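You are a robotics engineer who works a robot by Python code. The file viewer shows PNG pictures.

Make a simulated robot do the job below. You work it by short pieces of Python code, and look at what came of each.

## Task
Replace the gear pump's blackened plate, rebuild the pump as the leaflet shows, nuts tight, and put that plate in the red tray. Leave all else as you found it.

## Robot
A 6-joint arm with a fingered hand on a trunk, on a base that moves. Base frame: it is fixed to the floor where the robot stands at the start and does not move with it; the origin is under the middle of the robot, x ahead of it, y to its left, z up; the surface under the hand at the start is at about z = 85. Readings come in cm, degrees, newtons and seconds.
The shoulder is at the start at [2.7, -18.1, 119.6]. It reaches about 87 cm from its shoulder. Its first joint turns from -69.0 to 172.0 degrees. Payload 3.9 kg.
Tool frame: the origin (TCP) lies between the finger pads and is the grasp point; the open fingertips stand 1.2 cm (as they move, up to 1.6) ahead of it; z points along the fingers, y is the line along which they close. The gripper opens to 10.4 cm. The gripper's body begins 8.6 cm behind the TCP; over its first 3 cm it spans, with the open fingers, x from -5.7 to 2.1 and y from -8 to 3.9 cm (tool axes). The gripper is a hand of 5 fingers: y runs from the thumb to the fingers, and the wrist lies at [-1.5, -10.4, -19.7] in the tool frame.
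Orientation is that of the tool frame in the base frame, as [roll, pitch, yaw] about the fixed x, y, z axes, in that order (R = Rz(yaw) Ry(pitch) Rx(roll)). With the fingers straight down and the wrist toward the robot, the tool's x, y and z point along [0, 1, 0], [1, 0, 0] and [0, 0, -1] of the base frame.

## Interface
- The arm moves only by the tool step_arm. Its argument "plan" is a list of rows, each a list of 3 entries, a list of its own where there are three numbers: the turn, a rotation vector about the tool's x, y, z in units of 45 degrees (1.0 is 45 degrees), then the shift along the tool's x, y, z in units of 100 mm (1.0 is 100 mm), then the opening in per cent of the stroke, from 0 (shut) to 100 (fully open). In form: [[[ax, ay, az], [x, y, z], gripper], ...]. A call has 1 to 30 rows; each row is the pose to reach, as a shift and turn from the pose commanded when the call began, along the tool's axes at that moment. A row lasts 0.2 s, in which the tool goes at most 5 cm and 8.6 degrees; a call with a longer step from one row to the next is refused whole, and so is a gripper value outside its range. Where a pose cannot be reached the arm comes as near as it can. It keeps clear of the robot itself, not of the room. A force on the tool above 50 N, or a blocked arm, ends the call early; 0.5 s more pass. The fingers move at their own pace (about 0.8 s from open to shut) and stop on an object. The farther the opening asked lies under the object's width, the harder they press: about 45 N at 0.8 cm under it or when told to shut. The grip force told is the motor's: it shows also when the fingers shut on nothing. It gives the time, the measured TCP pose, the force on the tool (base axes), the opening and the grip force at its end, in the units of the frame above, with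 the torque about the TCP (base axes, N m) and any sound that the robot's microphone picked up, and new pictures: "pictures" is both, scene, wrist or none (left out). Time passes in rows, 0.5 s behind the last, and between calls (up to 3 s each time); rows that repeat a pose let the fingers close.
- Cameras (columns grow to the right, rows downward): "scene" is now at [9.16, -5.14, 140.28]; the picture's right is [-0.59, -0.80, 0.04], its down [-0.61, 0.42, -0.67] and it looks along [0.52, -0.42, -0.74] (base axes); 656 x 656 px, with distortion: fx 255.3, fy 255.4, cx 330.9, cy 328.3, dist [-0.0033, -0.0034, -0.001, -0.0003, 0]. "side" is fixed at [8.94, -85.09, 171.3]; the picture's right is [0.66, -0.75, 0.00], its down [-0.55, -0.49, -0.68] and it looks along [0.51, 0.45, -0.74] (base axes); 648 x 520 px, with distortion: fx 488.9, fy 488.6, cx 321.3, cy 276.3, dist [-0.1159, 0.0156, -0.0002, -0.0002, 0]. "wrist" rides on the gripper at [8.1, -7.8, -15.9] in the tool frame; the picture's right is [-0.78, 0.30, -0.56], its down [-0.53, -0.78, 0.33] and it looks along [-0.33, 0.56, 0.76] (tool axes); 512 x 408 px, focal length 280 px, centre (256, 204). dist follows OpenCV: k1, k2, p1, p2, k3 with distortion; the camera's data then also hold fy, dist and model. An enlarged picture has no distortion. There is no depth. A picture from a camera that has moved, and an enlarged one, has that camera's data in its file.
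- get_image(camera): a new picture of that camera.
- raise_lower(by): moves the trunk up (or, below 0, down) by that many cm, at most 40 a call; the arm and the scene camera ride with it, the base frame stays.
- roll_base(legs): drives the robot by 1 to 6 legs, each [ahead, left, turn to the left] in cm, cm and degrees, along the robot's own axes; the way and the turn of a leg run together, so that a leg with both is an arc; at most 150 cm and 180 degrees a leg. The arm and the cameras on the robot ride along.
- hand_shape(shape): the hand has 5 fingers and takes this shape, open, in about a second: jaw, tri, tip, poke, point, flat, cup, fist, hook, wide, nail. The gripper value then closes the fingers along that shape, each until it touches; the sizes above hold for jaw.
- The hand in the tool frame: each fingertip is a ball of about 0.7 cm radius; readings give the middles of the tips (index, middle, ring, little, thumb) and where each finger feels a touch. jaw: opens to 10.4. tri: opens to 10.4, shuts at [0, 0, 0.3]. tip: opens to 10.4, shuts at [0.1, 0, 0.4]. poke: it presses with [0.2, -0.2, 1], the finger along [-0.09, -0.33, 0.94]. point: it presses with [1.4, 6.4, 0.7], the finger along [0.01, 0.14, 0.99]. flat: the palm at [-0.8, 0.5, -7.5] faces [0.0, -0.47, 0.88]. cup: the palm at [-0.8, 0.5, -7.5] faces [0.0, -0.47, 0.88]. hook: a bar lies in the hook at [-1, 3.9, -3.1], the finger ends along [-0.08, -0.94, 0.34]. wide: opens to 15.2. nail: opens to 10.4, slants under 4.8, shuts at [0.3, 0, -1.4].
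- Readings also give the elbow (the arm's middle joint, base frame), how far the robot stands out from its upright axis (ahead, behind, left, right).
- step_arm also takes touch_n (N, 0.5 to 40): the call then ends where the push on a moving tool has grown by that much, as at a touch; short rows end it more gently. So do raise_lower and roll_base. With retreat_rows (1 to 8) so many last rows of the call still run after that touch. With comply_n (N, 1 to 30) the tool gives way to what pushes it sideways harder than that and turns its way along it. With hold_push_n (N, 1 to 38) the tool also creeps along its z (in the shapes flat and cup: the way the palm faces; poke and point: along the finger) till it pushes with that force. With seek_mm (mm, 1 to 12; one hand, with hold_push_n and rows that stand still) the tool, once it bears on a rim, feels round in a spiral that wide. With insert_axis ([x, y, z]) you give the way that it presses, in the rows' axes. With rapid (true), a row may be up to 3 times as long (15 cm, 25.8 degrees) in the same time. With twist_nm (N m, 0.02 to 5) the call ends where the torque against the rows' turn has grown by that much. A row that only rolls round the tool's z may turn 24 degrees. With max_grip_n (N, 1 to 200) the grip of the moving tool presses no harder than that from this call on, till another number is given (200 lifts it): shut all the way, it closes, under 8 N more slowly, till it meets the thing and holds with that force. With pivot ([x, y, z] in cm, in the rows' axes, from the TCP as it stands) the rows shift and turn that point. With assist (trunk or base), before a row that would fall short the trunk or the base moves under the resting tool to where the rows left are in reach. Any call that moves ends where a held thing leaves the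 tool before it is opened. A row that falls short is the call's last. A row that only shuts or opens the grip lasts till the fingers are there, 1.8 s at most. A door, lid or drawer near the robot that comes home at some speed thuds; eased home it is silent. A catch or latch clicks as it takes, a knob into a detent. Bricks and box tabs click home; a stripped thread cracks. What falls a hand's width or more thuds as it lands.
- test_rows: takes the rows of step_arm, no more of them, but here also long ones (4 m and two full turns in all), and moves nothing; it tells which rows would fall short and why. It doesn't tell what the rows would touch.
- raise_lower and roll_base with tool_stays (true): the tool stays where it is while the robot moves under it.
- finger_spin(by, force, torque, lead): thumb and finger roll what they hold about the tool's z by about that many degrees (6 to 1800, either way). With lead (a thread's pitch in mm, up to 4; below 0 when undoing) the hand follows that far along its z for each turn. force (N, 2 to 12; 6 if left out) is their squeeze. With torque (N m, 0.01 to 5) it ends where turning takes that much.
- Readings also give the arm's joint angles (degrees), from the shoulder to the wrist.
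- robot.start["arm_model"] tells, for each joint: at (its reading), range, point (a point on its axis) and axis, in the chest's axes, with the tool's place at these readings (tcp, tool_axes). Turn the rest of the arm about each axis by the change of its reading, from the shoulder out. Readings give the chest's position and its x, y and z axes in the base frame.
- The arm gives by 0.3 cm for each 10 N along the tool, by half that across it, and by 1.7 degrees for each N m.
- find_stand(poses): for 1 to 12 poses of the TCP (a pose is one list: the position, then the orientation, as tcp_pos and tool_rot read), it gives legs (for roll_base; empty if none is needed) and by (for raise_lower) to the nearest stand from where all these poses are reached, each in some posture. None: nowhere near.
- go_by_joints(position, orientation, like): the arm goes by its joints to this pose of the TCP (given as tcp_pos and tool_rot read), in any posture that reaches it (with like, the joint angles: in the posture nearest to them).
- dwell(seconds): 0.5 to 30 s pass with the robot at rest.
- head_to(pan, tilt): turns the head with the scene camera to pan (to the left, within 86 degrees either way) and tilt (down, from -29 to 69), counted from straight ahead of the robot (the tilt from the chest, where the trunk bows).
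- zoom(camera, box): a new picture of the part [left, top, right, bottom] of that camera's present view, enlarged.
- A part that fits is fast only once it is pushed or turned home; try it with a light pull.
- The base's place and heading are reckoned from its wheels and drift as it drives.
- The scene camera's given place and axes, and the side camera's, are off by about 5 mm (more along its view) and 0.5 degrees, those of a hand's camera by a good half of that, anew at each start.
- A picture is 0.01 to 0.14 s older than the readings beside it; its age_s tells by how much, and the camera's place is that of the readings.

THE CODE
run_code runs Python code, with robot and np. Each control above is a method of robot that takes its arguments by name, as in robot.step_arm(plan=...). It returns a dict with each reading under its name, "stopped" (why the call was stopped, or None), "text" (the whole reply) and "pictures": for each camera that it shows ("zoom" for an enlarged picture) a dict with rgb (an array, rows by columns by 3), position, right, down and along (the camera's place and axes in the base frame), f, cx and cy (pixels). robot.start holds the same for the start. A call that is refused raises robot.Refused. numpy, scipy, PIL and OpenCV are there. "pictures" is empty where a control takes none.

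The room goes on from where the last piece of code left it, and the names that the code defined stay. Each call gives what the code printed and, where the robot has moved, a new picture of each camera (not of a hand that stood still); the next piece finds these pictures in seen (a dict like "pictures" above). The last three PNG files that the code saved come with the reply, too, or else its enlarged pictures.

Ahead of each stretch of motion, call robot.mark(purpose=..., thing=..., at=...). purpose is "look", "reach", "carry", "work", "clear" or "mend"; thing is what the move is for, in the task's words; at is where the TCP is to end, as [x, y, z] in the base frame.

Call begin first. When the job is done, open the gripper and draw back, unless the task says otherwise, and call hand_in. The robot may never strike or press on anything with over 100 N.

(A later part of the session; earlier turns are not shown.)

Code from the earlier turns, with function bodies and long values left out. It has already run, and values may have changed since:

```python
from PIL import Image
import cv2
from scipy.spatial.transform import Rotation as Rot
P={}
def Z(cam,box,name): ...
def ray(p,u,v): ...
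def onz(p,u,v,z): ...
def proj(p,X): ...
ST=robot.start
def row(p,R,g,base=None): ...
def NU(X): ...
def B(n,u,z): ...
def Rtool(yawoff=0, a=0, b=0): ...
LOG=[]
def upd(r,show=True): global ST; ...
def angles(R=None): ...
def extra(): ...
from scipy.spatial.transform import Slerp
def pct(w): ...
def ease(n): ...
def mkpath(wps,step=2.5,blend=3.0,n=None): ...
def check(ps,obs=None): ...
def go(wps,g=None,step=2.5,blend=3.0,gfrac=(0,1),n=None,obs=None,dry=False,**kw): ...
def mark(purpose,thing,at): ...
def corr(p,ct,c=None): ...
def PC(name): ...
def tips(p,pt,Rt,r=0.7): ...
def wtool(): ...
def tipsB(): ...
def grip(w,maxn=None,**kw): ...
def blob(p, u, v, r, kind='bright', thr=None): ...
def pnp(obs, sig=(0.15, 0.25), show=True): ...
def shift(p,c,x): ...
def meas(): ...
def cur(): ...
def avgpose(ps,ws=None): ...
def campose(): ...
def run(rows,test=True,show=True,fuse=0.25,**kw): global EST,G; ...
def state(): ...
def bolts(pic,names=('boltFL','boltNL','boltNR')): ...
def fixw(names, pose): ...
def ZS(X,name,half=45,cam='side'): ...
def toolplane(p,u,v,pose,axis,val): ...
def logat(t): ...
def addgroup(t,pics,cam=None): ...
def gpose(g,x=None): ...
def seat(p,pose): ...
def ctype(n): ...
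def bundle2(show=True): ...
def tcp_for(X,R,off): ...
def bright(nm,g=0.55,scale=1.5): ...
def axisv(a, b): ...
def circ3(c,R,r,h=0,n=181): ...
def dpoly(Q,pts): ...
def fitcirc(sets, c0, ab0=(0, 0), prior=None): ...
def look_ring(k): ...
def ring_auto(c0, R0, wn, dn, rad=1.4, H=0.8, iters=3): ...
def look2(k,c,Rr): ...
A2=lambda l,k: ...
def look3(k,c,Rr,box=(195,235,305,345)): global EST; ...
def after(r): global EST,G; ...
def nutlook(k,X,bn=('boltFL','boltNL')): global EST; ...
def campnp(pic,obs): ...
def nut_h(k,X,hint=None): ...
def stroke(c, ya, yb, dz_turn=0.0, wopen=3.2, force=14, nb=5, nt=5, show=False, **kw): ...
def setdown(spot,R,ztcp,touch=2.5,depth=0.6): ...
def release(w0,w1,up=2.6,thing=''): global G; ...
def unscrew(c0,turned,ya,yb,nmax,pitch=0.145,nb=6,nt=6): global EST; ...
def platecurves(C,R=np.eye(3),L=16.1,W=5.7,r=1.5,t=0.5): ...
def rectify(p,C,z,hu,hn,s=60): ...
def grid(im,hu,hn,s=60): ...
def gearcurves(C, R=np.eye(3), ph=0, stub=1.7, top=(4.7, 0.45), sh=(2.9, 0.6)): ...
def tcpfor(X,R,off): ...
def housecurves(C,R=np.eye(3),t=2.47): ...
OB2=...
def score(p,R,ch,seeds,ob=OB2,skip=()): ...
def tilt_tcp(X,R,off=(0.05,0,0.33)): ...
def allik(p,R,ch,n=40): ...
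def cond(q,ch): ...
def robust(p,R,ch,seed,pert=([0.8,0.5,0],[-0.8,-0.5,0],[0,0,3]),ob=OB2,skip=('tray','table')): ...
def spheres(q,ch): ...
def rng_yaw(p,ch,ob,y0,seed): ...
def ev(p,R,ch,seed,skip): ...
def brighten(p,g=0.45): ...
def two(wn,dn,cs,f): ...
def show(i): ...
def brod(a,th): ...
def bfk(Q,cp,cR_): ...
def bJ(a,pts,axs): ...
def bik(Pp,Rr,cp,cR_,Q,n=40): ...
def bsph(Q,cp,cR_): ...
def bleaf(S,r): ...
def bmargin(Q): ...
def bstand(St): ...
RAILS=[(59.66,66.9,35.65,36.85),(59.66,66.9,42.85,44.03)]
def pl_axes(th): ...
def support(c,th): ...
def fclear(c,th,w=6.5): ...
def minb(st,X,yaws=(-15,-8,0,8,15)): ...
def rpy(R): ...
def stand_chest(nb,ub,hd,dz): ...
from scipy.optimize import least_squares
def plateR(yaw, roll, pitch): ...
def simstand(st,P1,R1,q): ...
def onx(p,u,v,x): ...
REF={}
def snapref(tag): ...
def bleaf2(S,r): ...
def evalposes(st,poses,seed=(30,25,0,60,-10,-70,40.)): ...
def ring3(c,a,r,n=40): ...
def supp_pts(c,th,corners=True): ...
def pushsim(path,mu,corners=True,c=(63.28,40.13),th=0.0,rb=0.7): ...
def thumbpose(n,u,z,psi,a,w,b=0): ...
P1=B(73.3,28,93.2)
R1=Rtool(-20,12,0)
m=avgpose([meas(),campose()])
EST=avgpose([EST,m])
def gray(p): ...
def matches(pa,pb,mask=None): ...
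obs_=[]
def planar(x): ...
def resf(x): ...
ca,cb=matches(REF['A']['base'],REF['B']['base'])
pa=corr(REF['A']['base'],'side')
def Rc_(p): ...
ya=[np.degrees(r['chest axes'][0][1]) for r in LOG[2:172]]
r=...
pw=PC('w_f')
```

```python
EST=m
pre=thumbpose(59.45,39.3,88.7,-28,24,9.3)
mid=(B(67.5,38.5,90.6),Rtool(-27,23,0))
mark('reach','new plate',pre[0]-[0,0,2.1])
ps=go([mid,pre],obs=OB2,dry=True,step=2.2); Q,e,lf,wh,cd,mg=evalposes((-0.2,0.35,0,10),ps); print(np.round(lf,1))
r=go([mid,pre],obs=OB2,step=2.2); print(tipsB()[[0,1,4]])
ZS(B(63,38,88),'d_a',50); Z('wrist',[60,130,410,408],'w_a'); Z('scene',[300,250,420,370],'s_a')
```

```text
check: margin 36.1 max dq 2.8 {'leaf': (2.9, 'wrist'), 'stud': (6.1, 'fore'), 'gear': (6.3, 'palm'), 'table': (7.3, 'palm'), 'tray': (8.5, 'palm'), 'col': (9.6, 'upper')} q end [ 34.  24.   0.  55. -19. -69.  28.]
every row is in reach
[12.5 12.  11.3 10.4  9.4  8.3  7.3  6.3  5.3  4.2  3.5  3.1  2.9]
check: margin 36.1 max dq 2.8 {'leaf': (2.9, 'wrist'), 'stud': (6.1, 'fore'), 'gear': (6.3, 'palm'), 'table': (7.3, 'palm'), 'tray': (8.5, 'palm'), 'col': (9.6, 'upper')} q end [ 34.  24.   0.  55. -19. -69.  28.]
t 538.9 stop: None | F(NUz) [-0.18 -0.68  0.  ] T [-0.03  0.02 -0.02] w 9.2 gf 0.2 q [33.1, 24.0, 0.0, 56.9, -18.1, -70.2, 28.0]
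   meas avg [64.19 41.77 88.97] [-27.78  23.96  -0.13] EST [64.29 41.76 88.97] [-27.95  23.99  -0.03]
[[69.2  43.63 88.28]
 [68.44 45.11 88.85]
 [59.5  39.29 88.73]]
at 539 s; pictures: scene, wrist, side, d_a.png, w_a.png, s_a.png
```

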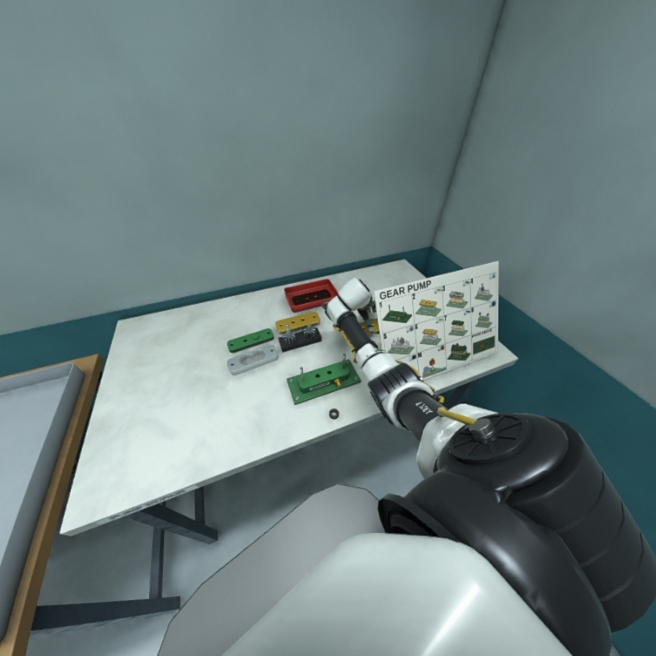

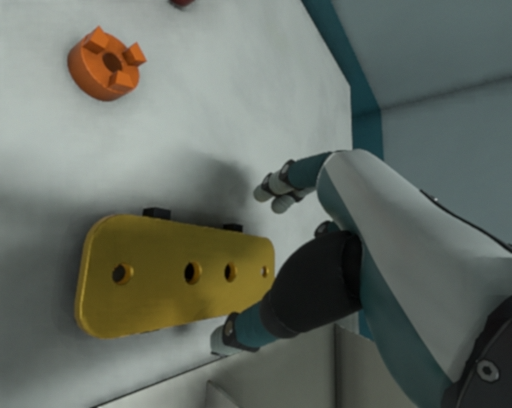

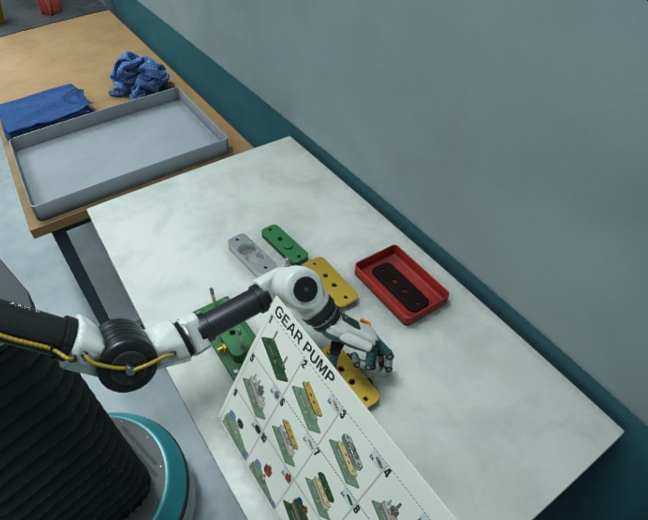

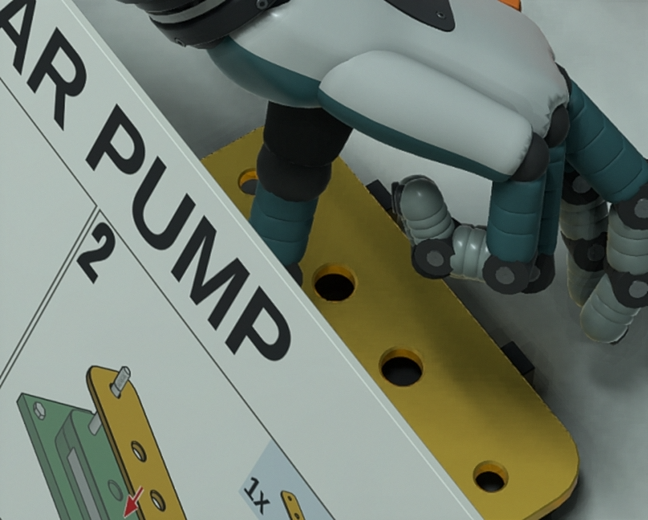

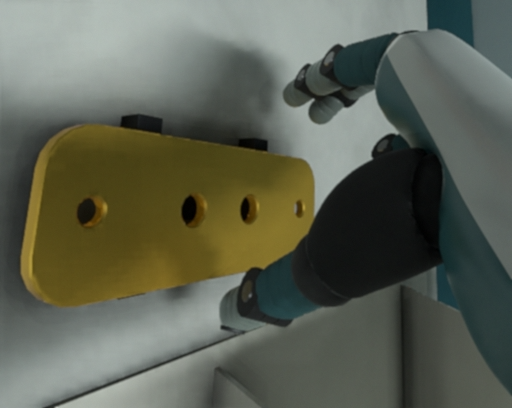

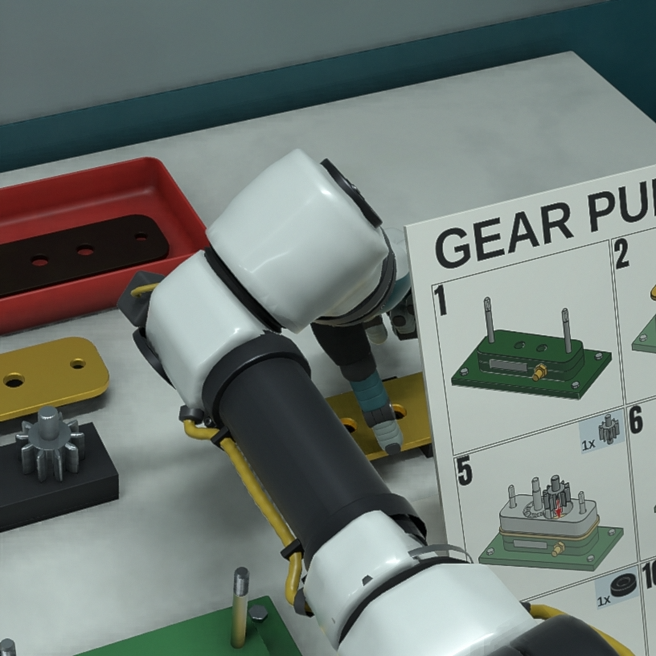

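```python
def railcurves():
    return [np.array([B(a,c,z),B(b,c,z),B(b,d,z),B(a,d,z),B(a,c,z)]) for a,b,c,d in RAILS for z in (86.28,85.05)]
fixw(['w_a'],avgpose([cur(),campose()]))
cs=platecurves(B(63.28,40.13,86.78)); cs=[cs[0]]+cs[2:]+railcurves()
two('w_a','d_a',cs,'b_ov.png')
pw=PC('w_a'); print('foot edge',NU(onz(pw,50,407,85.3)),NU(onz(pw,230,340,85.3)),'strut',NU(onz(pw,216,368,85.3)))
```

```text
foot edge [56.88 34.19 85.3 ] [56.77 42.86 85.3 ] strut [55.77 41.98 85.3 ]
at 539 s; pictures: b_ov.png
```

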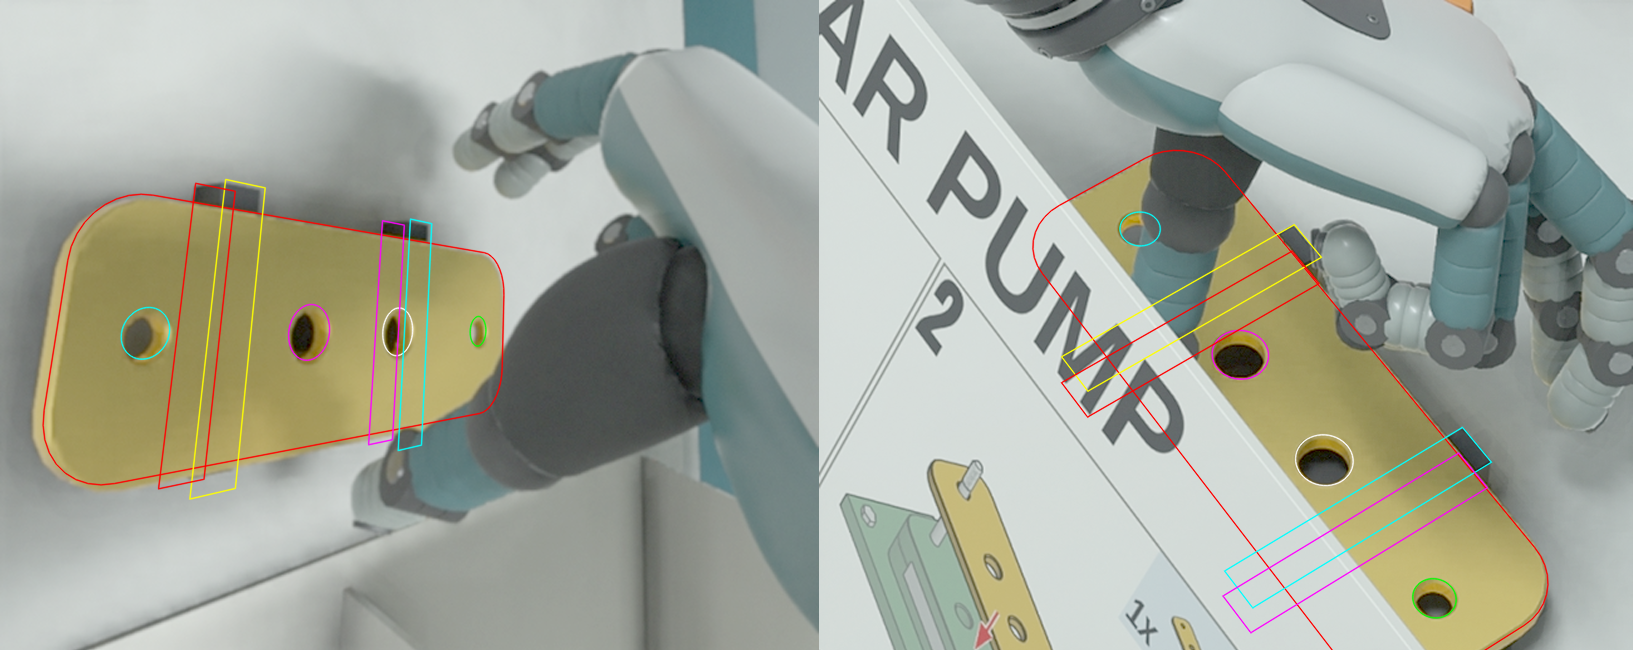

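```python
w_=9.3
wps=[thumbpose(59.45,39.3,86.5,-28,24,w_),thumbpose(60.0,39.2,86.5,-28,23,w_),thumbpose(62.35,37.85,86.5,-28,14,w_)]
mark('work','new plate',wps[-1][0])
r=go(wps,obs=OB2,n=16,blend=0.4,touch_n=9); extra(); print(tipsB()[[0,1,4]])
ZS(B(65,40,88),'d_a',50); Z('wrist',[60,130,410,408],'w_a')
```

```text
check: margin 44.5 max dq 1.9 {'leaf': (2.9, 'wrist'), 'stud': (4.6, 'fore'), 'gear': (4.9, 'cam'), 'table': (5.1, 'palm'), 'tray': (8.6, 'palm'), 'col': (9.4, 'upper')} q end [ 38.  24.   0.  46. -12. -61.  31.]
t 543.3 stop: None | F(NUz) [-0.96 -0.88 -0.3 ] T [-0.02  0.03  0.03] w 8.94 gf 0.0 q [37.2, 24.0, 0.0, 48.8, -11.8, -61.9, 30.8]
   meas avg [67.1  40.27 86.77] [-27.88  14.3   -0.1 ] EST [67.17 40.33 86.79] [-27.97  14.08  -0.02]
shape: tri | fingertips: [[0.87, 5.22, 0.37], [-0.88, 5.24, 0.52], [-2.51, -0.66, -5.44], [-3.72, -0.84, -6.26], [-0.05, -5.23, 0.31]] | touch: [-, -, -, -, [0.19, -4.47, -0.03]] | joints allow a turn about the tool's z of: [30.0, -60.0]
[[72.14 42.11 86.21]
 [71.34 43.65 86.49]
 [62.49 37.98 86.5 ]]
at 543 s; pictures: scene, wrist, side, d_a.png, w_a.png
```

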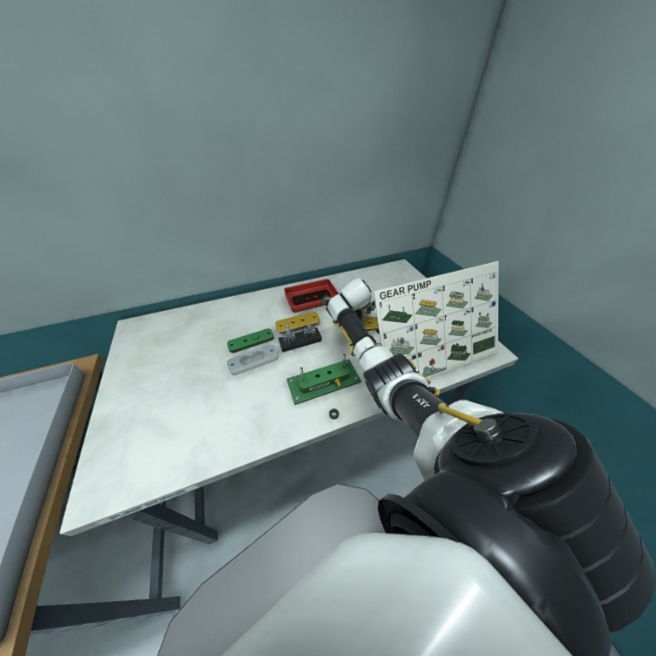

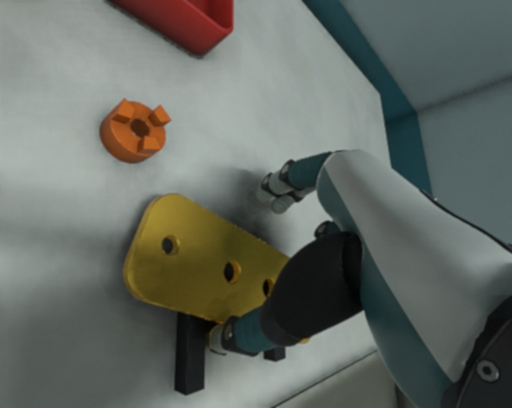

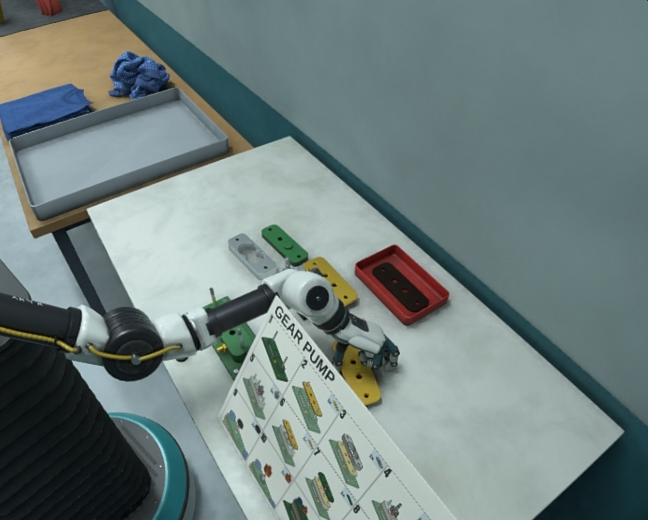

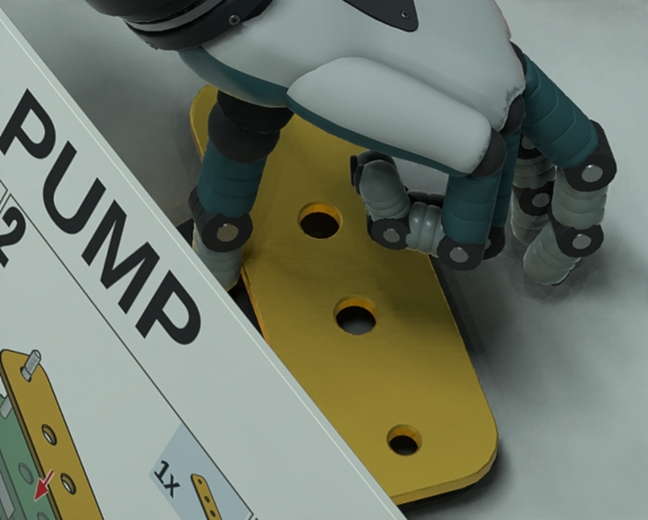

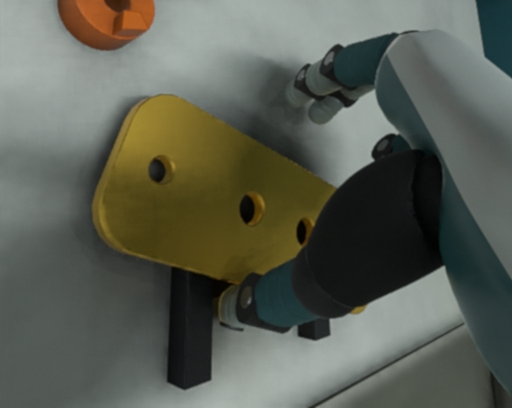

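```python
fixw(['w_a'],avgpose([cur(),campose()])); pw=PC('w_a'); pd=PC('d_a')
H=[NU(onz(pd,u,v,86.78))[:2] for u,v in ((320,220),(355.5,315.5),(404,440))]; Hw=[NU(onz(pw,u,v,86.78))[:2] for u,v in ((161.5,169.5),(252,208))]
print(H,Hw)
d=H[2]-H[0]; th=np.degrees(np.arctan2(d[0],d[1])); d2=H[2]-Hw[0]; print(th,np.degrees(np.arctan2(d2[0],d2[1])),(H[0]+H[1])/2,(H[2]+Hw[0])/2)
cN=((H[0]+H[1])/2+(H[2]+Hw[0])/2)/2; thN=np.degrees(np.arctan2(d2[0],d2[1]))
print(support(cN,thN),fclear(cN,thN))
cs=platecurves(B(*cN,86.78),plateR(thN,0,0)); two('w_a','d_a',[cs[0]]+cs[2:]+railcurves(),'b_ov.png')
As=(4,6,8,10,12,14)
for b in (0,-2):
    Q,e,lf,wh,cd,mg=evalposes((-0.2,0.35,0,10),[(B(*cN,86.3),Rtool(thN,a,b)) for a in As]); print(b,np.round(lf,1),wh)
```

```text
[array([66.28, 38.26]), array([65.14, 41.71]), array([63.8, 46. ])] [array([67.6 , 34.04]), array([66.25, 38.34])]
-17.75104203637279 -17.64628372503086 [65.71 39.98] [65.7  40.02]
1.1954602235361733 1.0331775811927821
0 [-0.3  0.4  1.   1.5  1.9  2.1] [13 13 12 12 17 17]
-2 [-0.2  0.4  0.9  1.5  2.   2.5] [13 12 12 12 12 17]
at 543 s; pictures: b_ov.png
```

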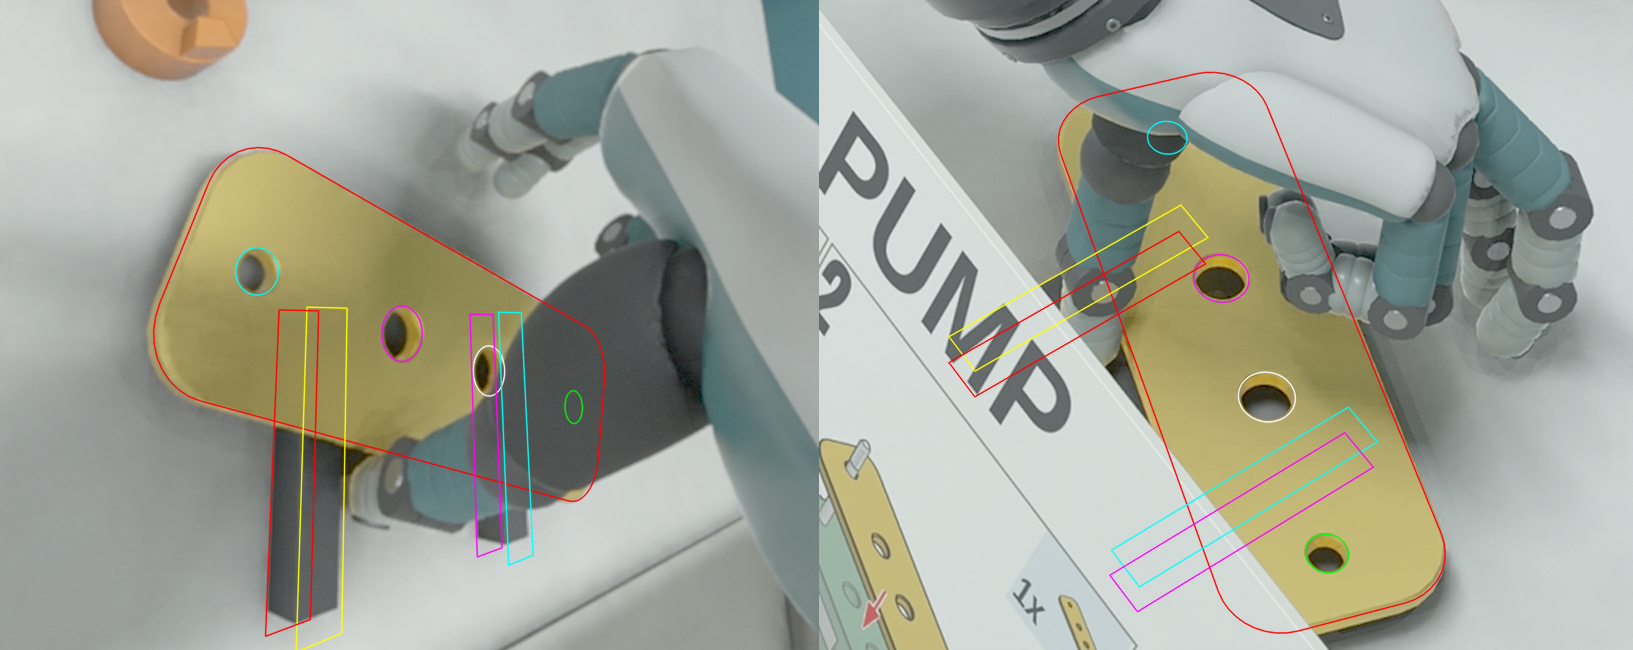

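```python
RN=Rtool(-21.5,11,0); gN=B(65.68,40.0,86.36)
mark('reach','new plate',gN)
p0,R0=cur(); ts=ease(7); ws=[9.3,9.3,8.9,8.2,7.5,6.9,6.6]
sl=Slerp([0,1],Rot.from_matrix([R0,RN])) if 'Slerp' in globals() else None
from scipy.spatial.transform import Slerp
sl=Slerp([0,1],Rot.from_matrix([R0,RN]))
ps=[(p0+(gN-p0)*t,sl(t).as_matrix()) for t in ts]; check(ps,OB2)
f_,r__=pl_axes(thN)
print([round(float((NU(p+R@np.array([0,-(w/2+0.75),0.3]))[:2]-cN)@f_),2) for (p,R),w in zip(ps,ws)])
r=run([row(p,R,pct(w)) for (p,R),w in zip(ps,ws)],touch_n=5); extra(); print(tipsB()[[0,1,4]])
ZS(B(65,40,88),'d_a',50); Z('wrist',[60,130,410,408],'w_a'); Z('scene',[320,260,410,350],'s_a')
```

```text
check: margin 45.4 max dq 2.5 {'leaf': (2.0, 'wrist'), 'stud': (6.3, 'fore'), 'gear': (7.0, 'cam'), 'table': (5.0, 'palm'), 'tray': (8.7, 'palm'), 'col': (9.7, 'upper')} q end [ 31.  27.   0.  58.  -2. -61.  25.]
[-3.92, -4.15, -4.26, -4.25, -4.21, -4.13, -4.07]
t 545.5 stop: stopped in row 7: the force on the tool changed by as much as was asked; the commanded pose now lies on the row's line, as far along as the tool got | F(NUz) [-3.59 -1.43  0.5 ] T [ 0.02 -0.01  0.02] w 3.97 gf 9.6 q [29.0, 27.2, 0.0, 60.8, -2.0, -62.2, 26.0]
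   meas avg [65.38 40.   86.39] [-21.71  10.92   0.19] EST [65.38 40.   86.39] [-21.71  10.92   0.19]
shape: tri | fingertips: [[0.81, 2.55, 0.42], [-0.89, 2.56, 0.3], [-2.52, -0.5, -6.59], [-3.7, -0.52, -7.19], [-0.01, -2.83, 0.27]] | touch: [[0.87, 2.3, 0.28], [-0.79, 2.08, 0.05], -, -, [0.33, -2.92, 1.08]] | joints allow a turn about the tool's z of: [50.0, -60.0] | stopped in row 7: the force on the tool changed by as much as was asked; the commanded pose now lies on the row's line, as far along as the tool got
[[68.02 40.28 85.83]
 [67.42 41.81 86.27]
 [62.73 39.01 86.12]]
at 546 s; pictures: scene, wrist, side, d_a.png, w_a.png, s_a.png
```

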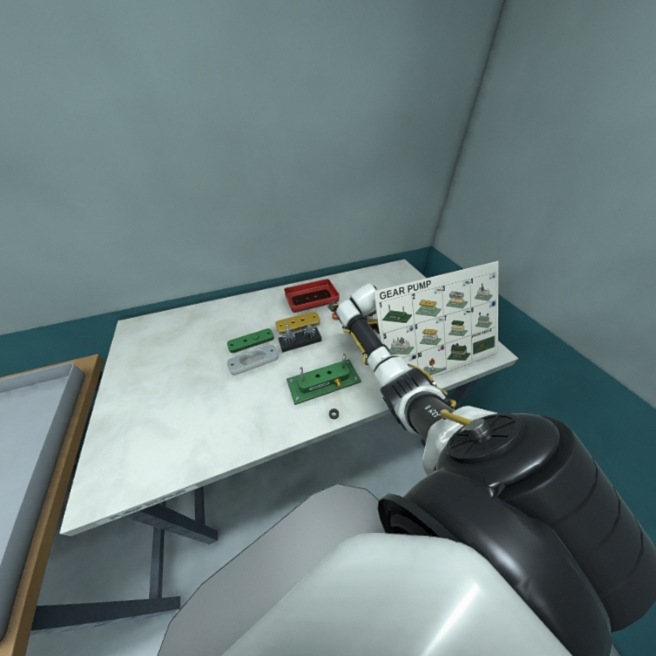

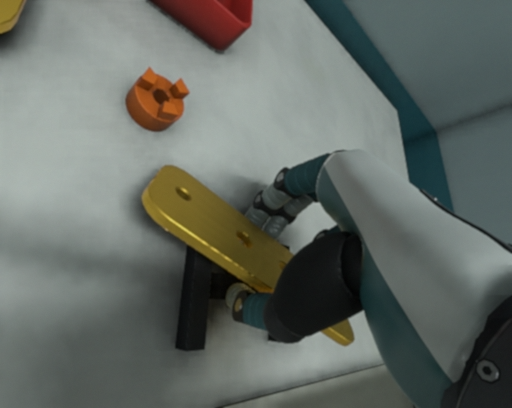

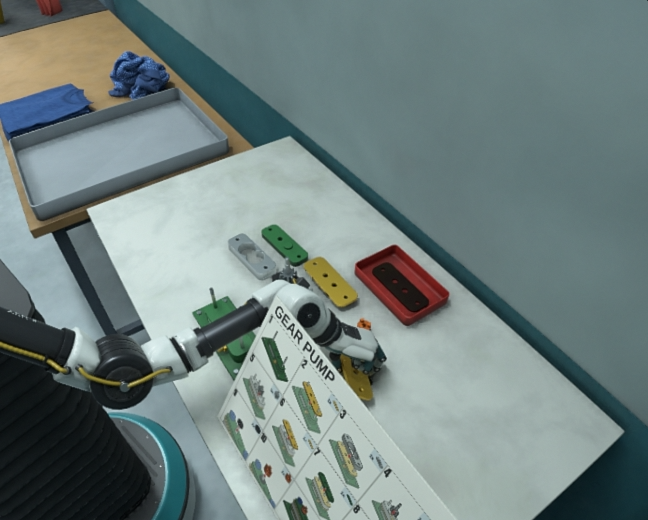

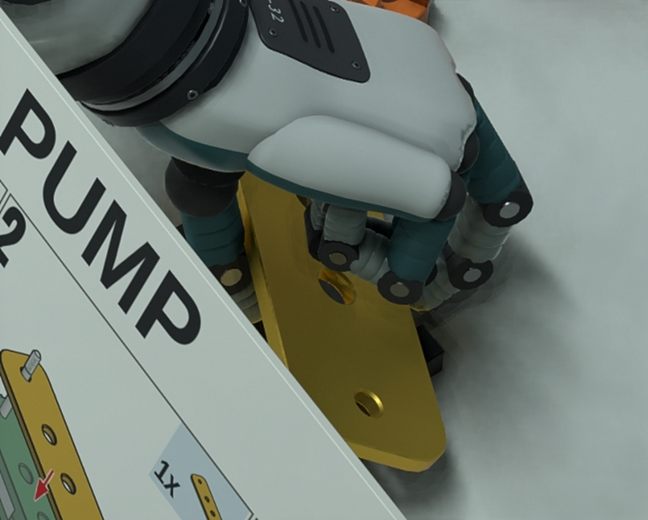

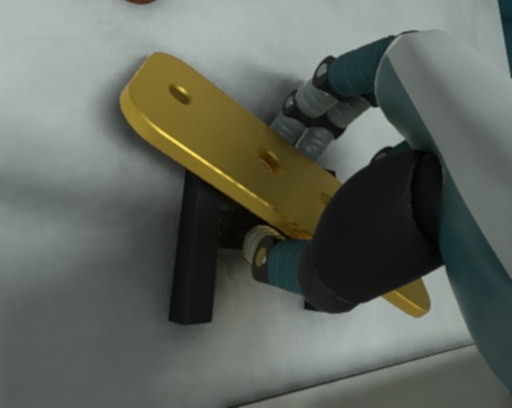

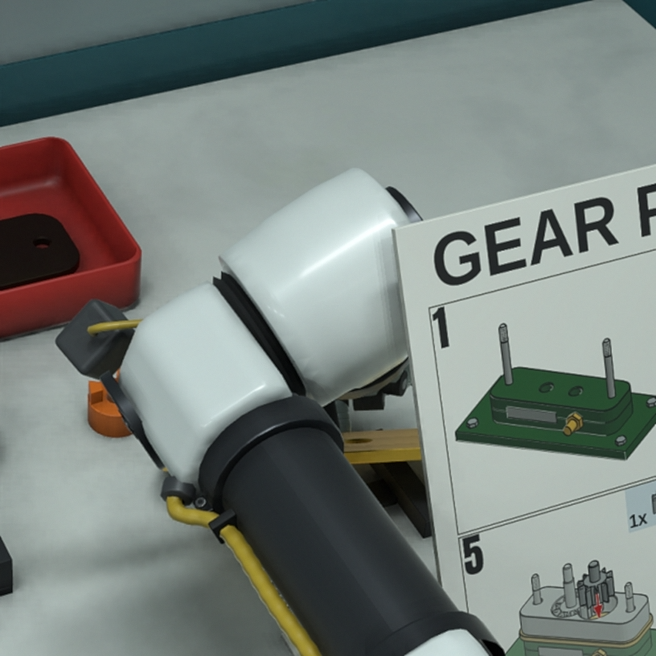

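```python
print(ST['text'])
def fitplate(obs,x0,prior=None):
    # obs: (picname, local point (n,u,z rel. top centre), (u,v))
    def f(x):
        R=plateR(*x[3:]); C=B(*x[:3]); out=[(proj(PC(nm),C+R@B(*L))[0]-uv) for nm,L,uv in obs]
        return np.r_[np.ravel(out),[] if prior is None else (x-x0)*prior]
    s=least_squares(f,np.array(x0,float)); return s.x,np.round(s.fun,1)
fixw(['w_a'],avgpose([meas(),campose()]))
x,res_=fitplate([('w_a',(0,-6.3,0),(180,93)),('w_a',(0,-1.8,0),(270,161)),('w_a',(0,1.8,0),(327,199)),('d_a',(0,1.8,0),(337,287)),('d_a',(0,6.3,0),(369,404))],[65,40,87.5,-20,-30,0],np.array([0,0,0,0,1.,0]))
print(x,res_)
two('w_a','d_a',platecurves(B(*x[:3]),plateR(*x[3:]))+railcurves()[::2],'b_ov.png')
```

```text
t: 545.5
tcp_pos: [52.95, -55.42, 86.47]
tool_rot: [179.8, 10.9, 53.5]
ft_force: [-3.1, 2.3, 0.5]
torque: [0.02, 0.0, 0.02]
grip_width: 3.97
grip_force: 9.6
shape: tri
fingertips: [[0.81, 2.55, 0.42], [-0.89, 2.56, 0.3], [-2.52, -0.5, -6.59], [-3.7, -0.52, -7.19], [-0.01, -2.83, 0.27]]
touch: [[0.87, 2.3, 0.28], [-0.79, 2.08, 0.05], -, -, [0.33, -2.92, 1.08]]
joint angles: [29.0, 27.2, 0.0, 60.8, -2.0, -62.2, 26.0]
elbow: [17.82, -33.87, 105.63]
joints allow a turn about the tool's z of: [50.0, -60.0]
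trunk travel left (down, up): [-40.1, 5.7]
robot x, y, heading: [-0.65, -0.47, 0.1]
stands out: [58.6, 28.7, 28.4, 60.0]
chest position: [-2.86, -0.99, 129.7]
chest axes: [[0.9999, 0.0008, -0.0106], [-0.0007, 1.0, 0.0034], [0.0106, -0.0034, 0.9999]]
head pan, tilt: [-36.5, 44.5]
stopped in row 7: the force on the tool changed by as much as was asked; the commanded pose now lies on the row's line, as far along as the tool got
[ 65.44  39.52  87.89 -27.69 -30.     7.85] [-0.5 -0.  -1.2 -2.7  1.5  3.  -0.4 -0.4  0.8  0.7  0.  -0.   0.  -0.   0.   0. ]
at 546 s; pictures: b_ov.png
```

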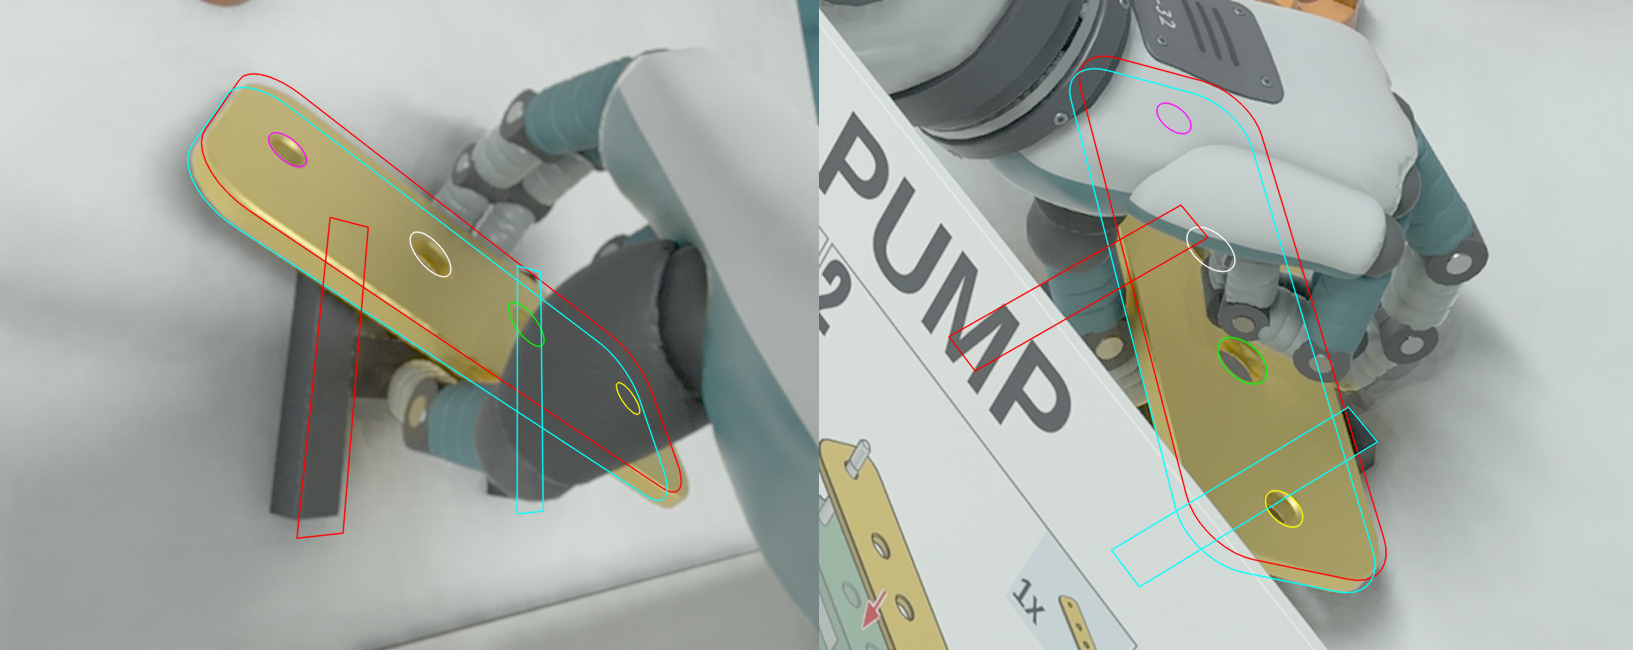

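```python
p0,R0=cur(); mark('mend','new plate',p0)
G=pct(4.0)
rows=[row(p0+B(-0.03*k,-0.015*k,0.02*k),R0,pct(w)) for k,w in enumerate((4.5,4.95,5.4,5.85,6.3,6.75),1)]
r=run(rows,max_grip_n=5); extra(); print(tipsB()[[0,1,4]])
ZS(B(65,40,88),'d_a',50); Z('wrist',[60,130,410,408],'w_a'); Z('scene',[335,300,385,350],'s_a')
```

```text
t 548.2 stop: None | F(NUz) [ 0.25  0.55 -0.7 ] T [-0.01  0.01 -0.01] w 6.54 gf 0.1 q [28.8, 27.1, 0.0, 61.4, -2.0, -62.7, 26.1]
   meas avg [65.25 39.91 86.46] [-21.69  10.91  -0.03] EST [65.21 39.91 86.5 ] [-21.7   10.92   0.13]
shape: tri | fingertips: [[0.79, 3.92, 0.38], [-0.94, 4.16, 0.46], [-2.46, -0.7, -5.49], [-3.6, -0.81, -6.2], [0.07, -4.13, 0.28]] | joints allow a turn about the tool's z of: [60.0, -60.0]
[[69.12 40.71 85.98]
 [68.71 42.39 86.23]
 [61.38 38.37 86.2 ]]
at 548 s; pictures: scene, wrist, side, d_a.png, w_a.png, s_a.png
```

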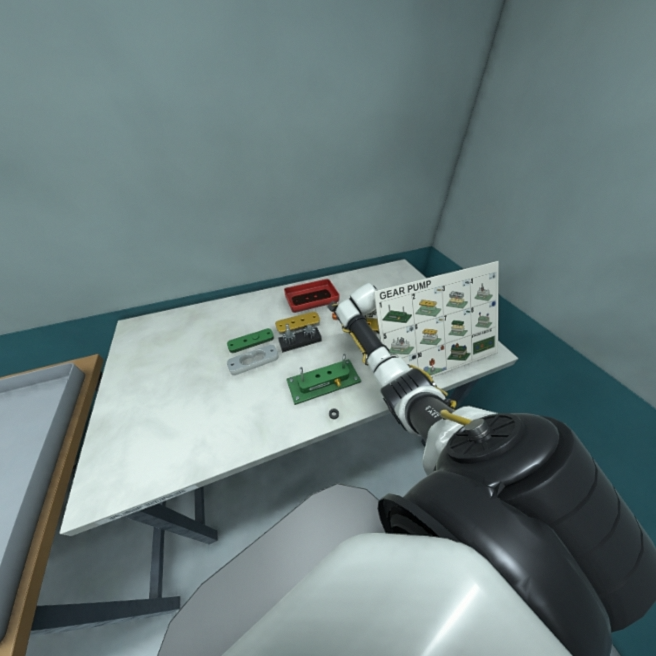

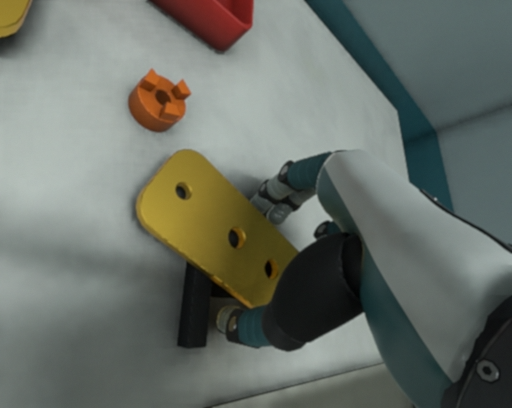

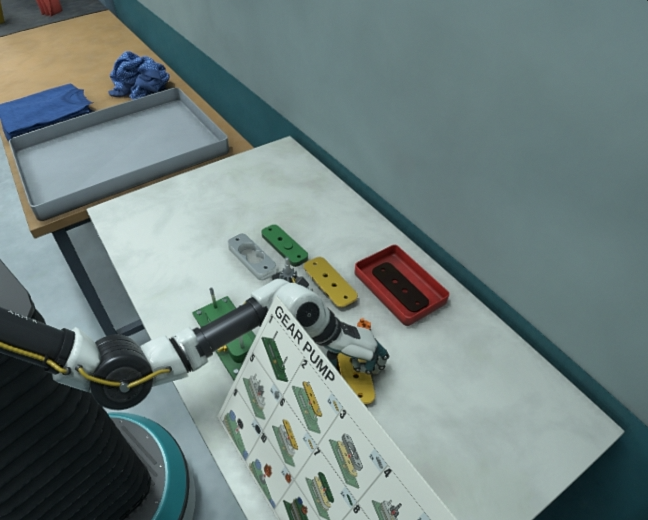

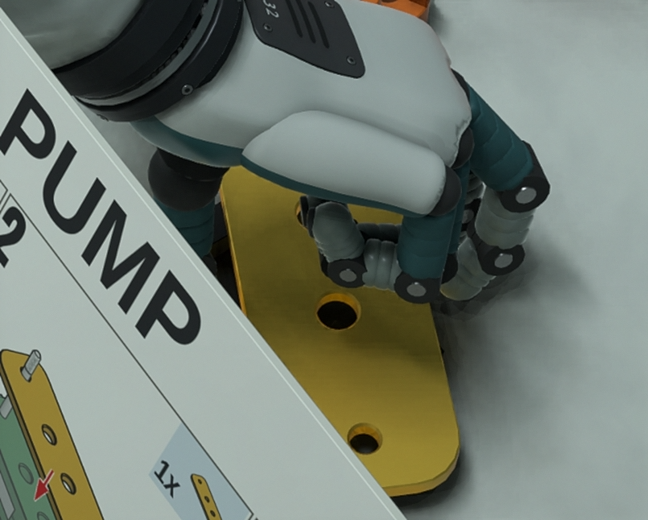

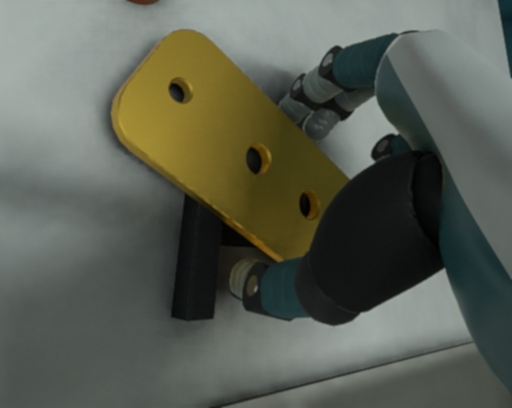

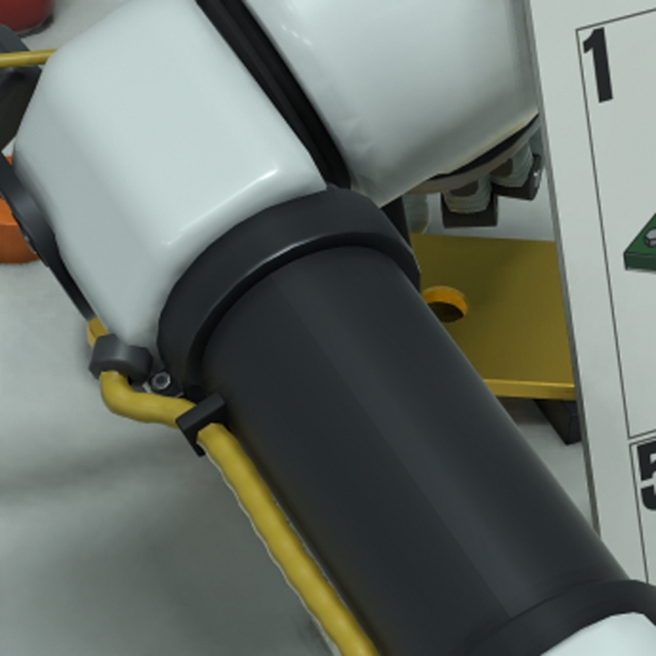

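```python
fixw(['w_a'],avgpose([cur(),meas(),campose()]))
x,res_=fitplate([('w_a',(0,-6.3,0),(180.5,90.5)),('w_a',(0,-1.8,0),(259,159)),('w_a',(0,1.8,0),(310,205)),('d_a',(0,1.8,0),(339,311)),('d_a',(0,6.3,0),(365,438.5))],[65,40,86.78,-28,0,0],np.array([0,0,50,0,10.,10]))
print(x,res_); cN=x[:2].copy(); thN=x[3]; print(support(cN,thN),fclear(cN,thN))
pw=PC('w_a')
for z in (85.05,85.5,85.8): print(z,NU(onz(pw,222,247,z)),NU(onz(pw,250,247,z)))
print('rail near end',NU(onz(pw,188,320,86.28)),NU(onz(pw,214,319,86.28)))
Z('wrist',[165,240,285,336],'w_c'); Image.fromarray(brighten(P['w_c'],0.3)['rgb']).resize((1024,816),Image.LANCZOS).save('w_c.png')
two('w_a','d_a',platecurves(B(*x[:3]),plateR(*x[3:]))+railcurves()[::2],'b_ov.png')
for dps in (0,4):
    Q,e,lf,wh,cd,mg=evalposes((-0.2,0.35,0,10),[(B(*cN,86.4),Rtool(thN-dps,a,0)) for a in (2,4,6,8,10)]); print(dps,np.round(lf,1),wh)
```

```text
[ 65.46  39.66  86.81 -24.9   -0.     0.04] [-0.2 -0.1 -0.6 -1.2 -0.6 -3.2 -2.5  1.2  0.6  1.7  0.  -0.   1.3  0.  -0.   0.4]
1.4378901934935158 0.4092882380908407
85.05 [62.52 37.75 85.05] [62.58 39.28 85.05]
85.5 [62.51 37.43 85.5 ] [62.57 38.92 85.5 ]
85.8 [62.5  37.22 85.8 ] [62.56 38.68 85.8 ]
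rail near end [59.99 35.68 86.28] [59.95 36.78 86.28]
0 [0.5 1.1 1.4 1.7 2. ] [13 13 17 17 17]
4 [1.1 1.5 1.8 2.1 2.4] [13 17 17 17 17]
at 548 s; pictures: w_c.png, b_ov.png
```

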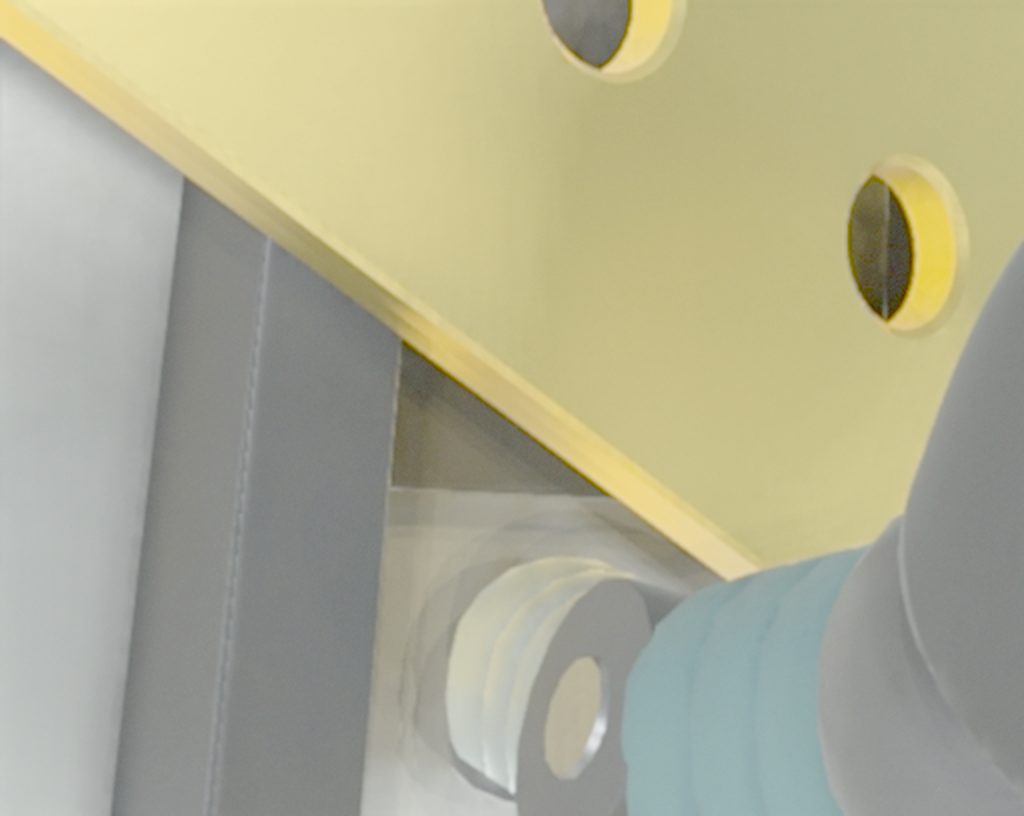

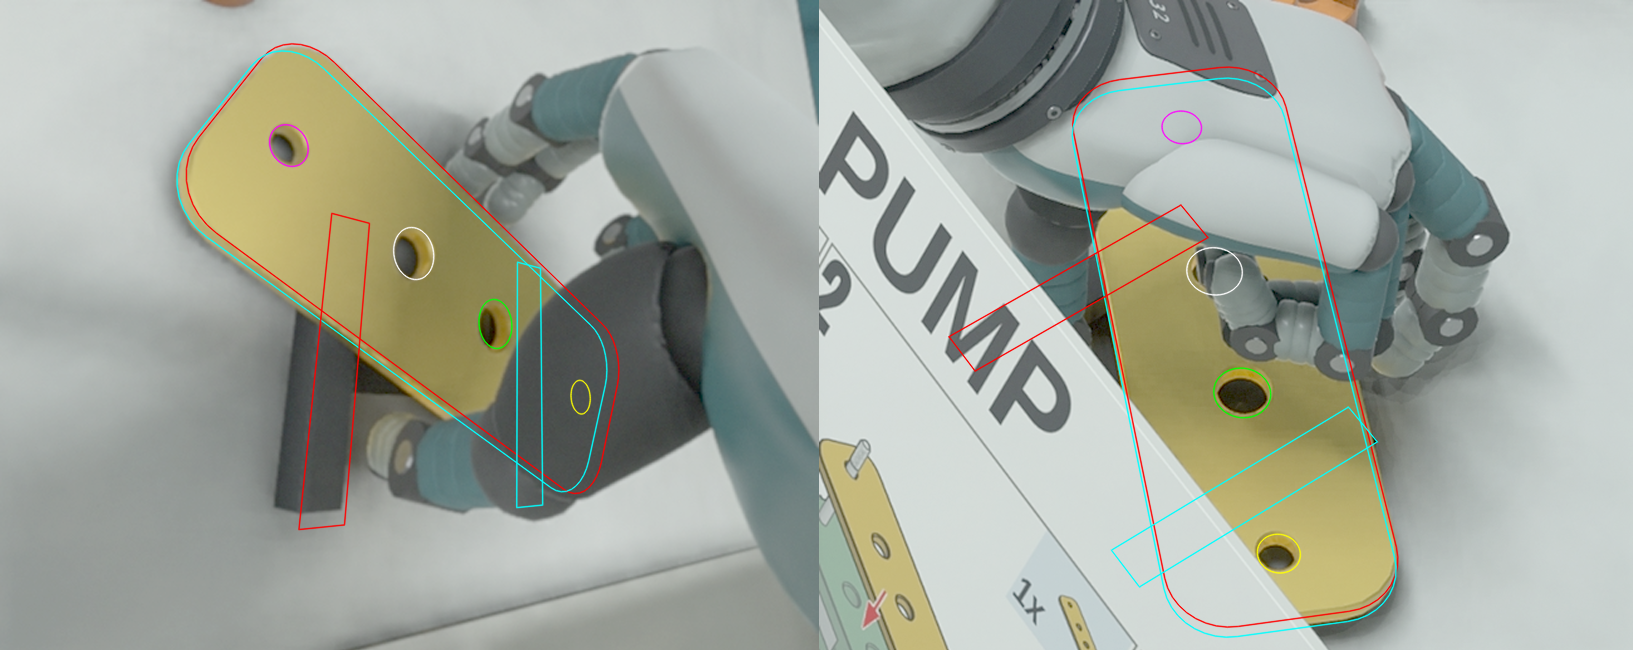

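```python
RN=Rtool(-24.5,10,0); gN=B(65.1,39.6,86.44)
mark('reach','new plate',gN)
ps=mkpath([(gN,RN)],n=3); check(ps,OB2)
r=run([row(p,R,G) for p,R in ps]+[row(gN,RN,G)]+[row(gN,RN,0)]*3,max_grip_n=19); extra(); print(tipsB()[[0,1,4]])
ZS(B(65,40,88),'d_a',50); Z('wrist',[60,130,410,408],'w_a')
```

```text
check: margin 49.4 max dq 1.3 {'leaf': (1.6, 'wrist'), 'stud': (6.2, 'fore'), 'gear': (7.6, 'cam'), 'table': (5.1, 'palm'), 'tray': (10.2, 'palm'), 'col': (9.5, 'upper')} q end [ 29.  26.   0.  60.  -3. -63.  29.]
t 550.7 stop: None | F(NUz) [ 0.12 -0.34 -0.1 ] T [-0.03 -0.05  0.02] w 4.97 gf 19.0 q [29.2, 26.7, 0.0, 61.1, -2.8, -63.7, 29.0]
   meas avg [65.28 39.63 86.43] [-24.35   9.95  -0.16] EST [65.14 39.61 86.44] [-24.46   9.99  -0.04]
mean force: [0.37, -0.18, -0.03] | shape: tri | fingertips: [[0.91, 3.36, 0.47], [-0.83, 3.41, 0.38], [-2.36, -0.68, -6.16], [-3.64, -0.83, -6.78], [0.0, -3.26, 0.27]] | touch: [[0.99, 3.09, 0.07], [-0.75, 3.1, 0.27], -, -, [0.01, -2.72, 0.13]] | joints allow a turn about the tool's z of: [50.0, -60.0]
[[68.54 40.26 85.81]
 [67.88 41.82 86.2 ]
 [62.16 38.3  86.17]]
at 551 s; pictures: scene, wrist, side, d_a.png, w_a.png
```

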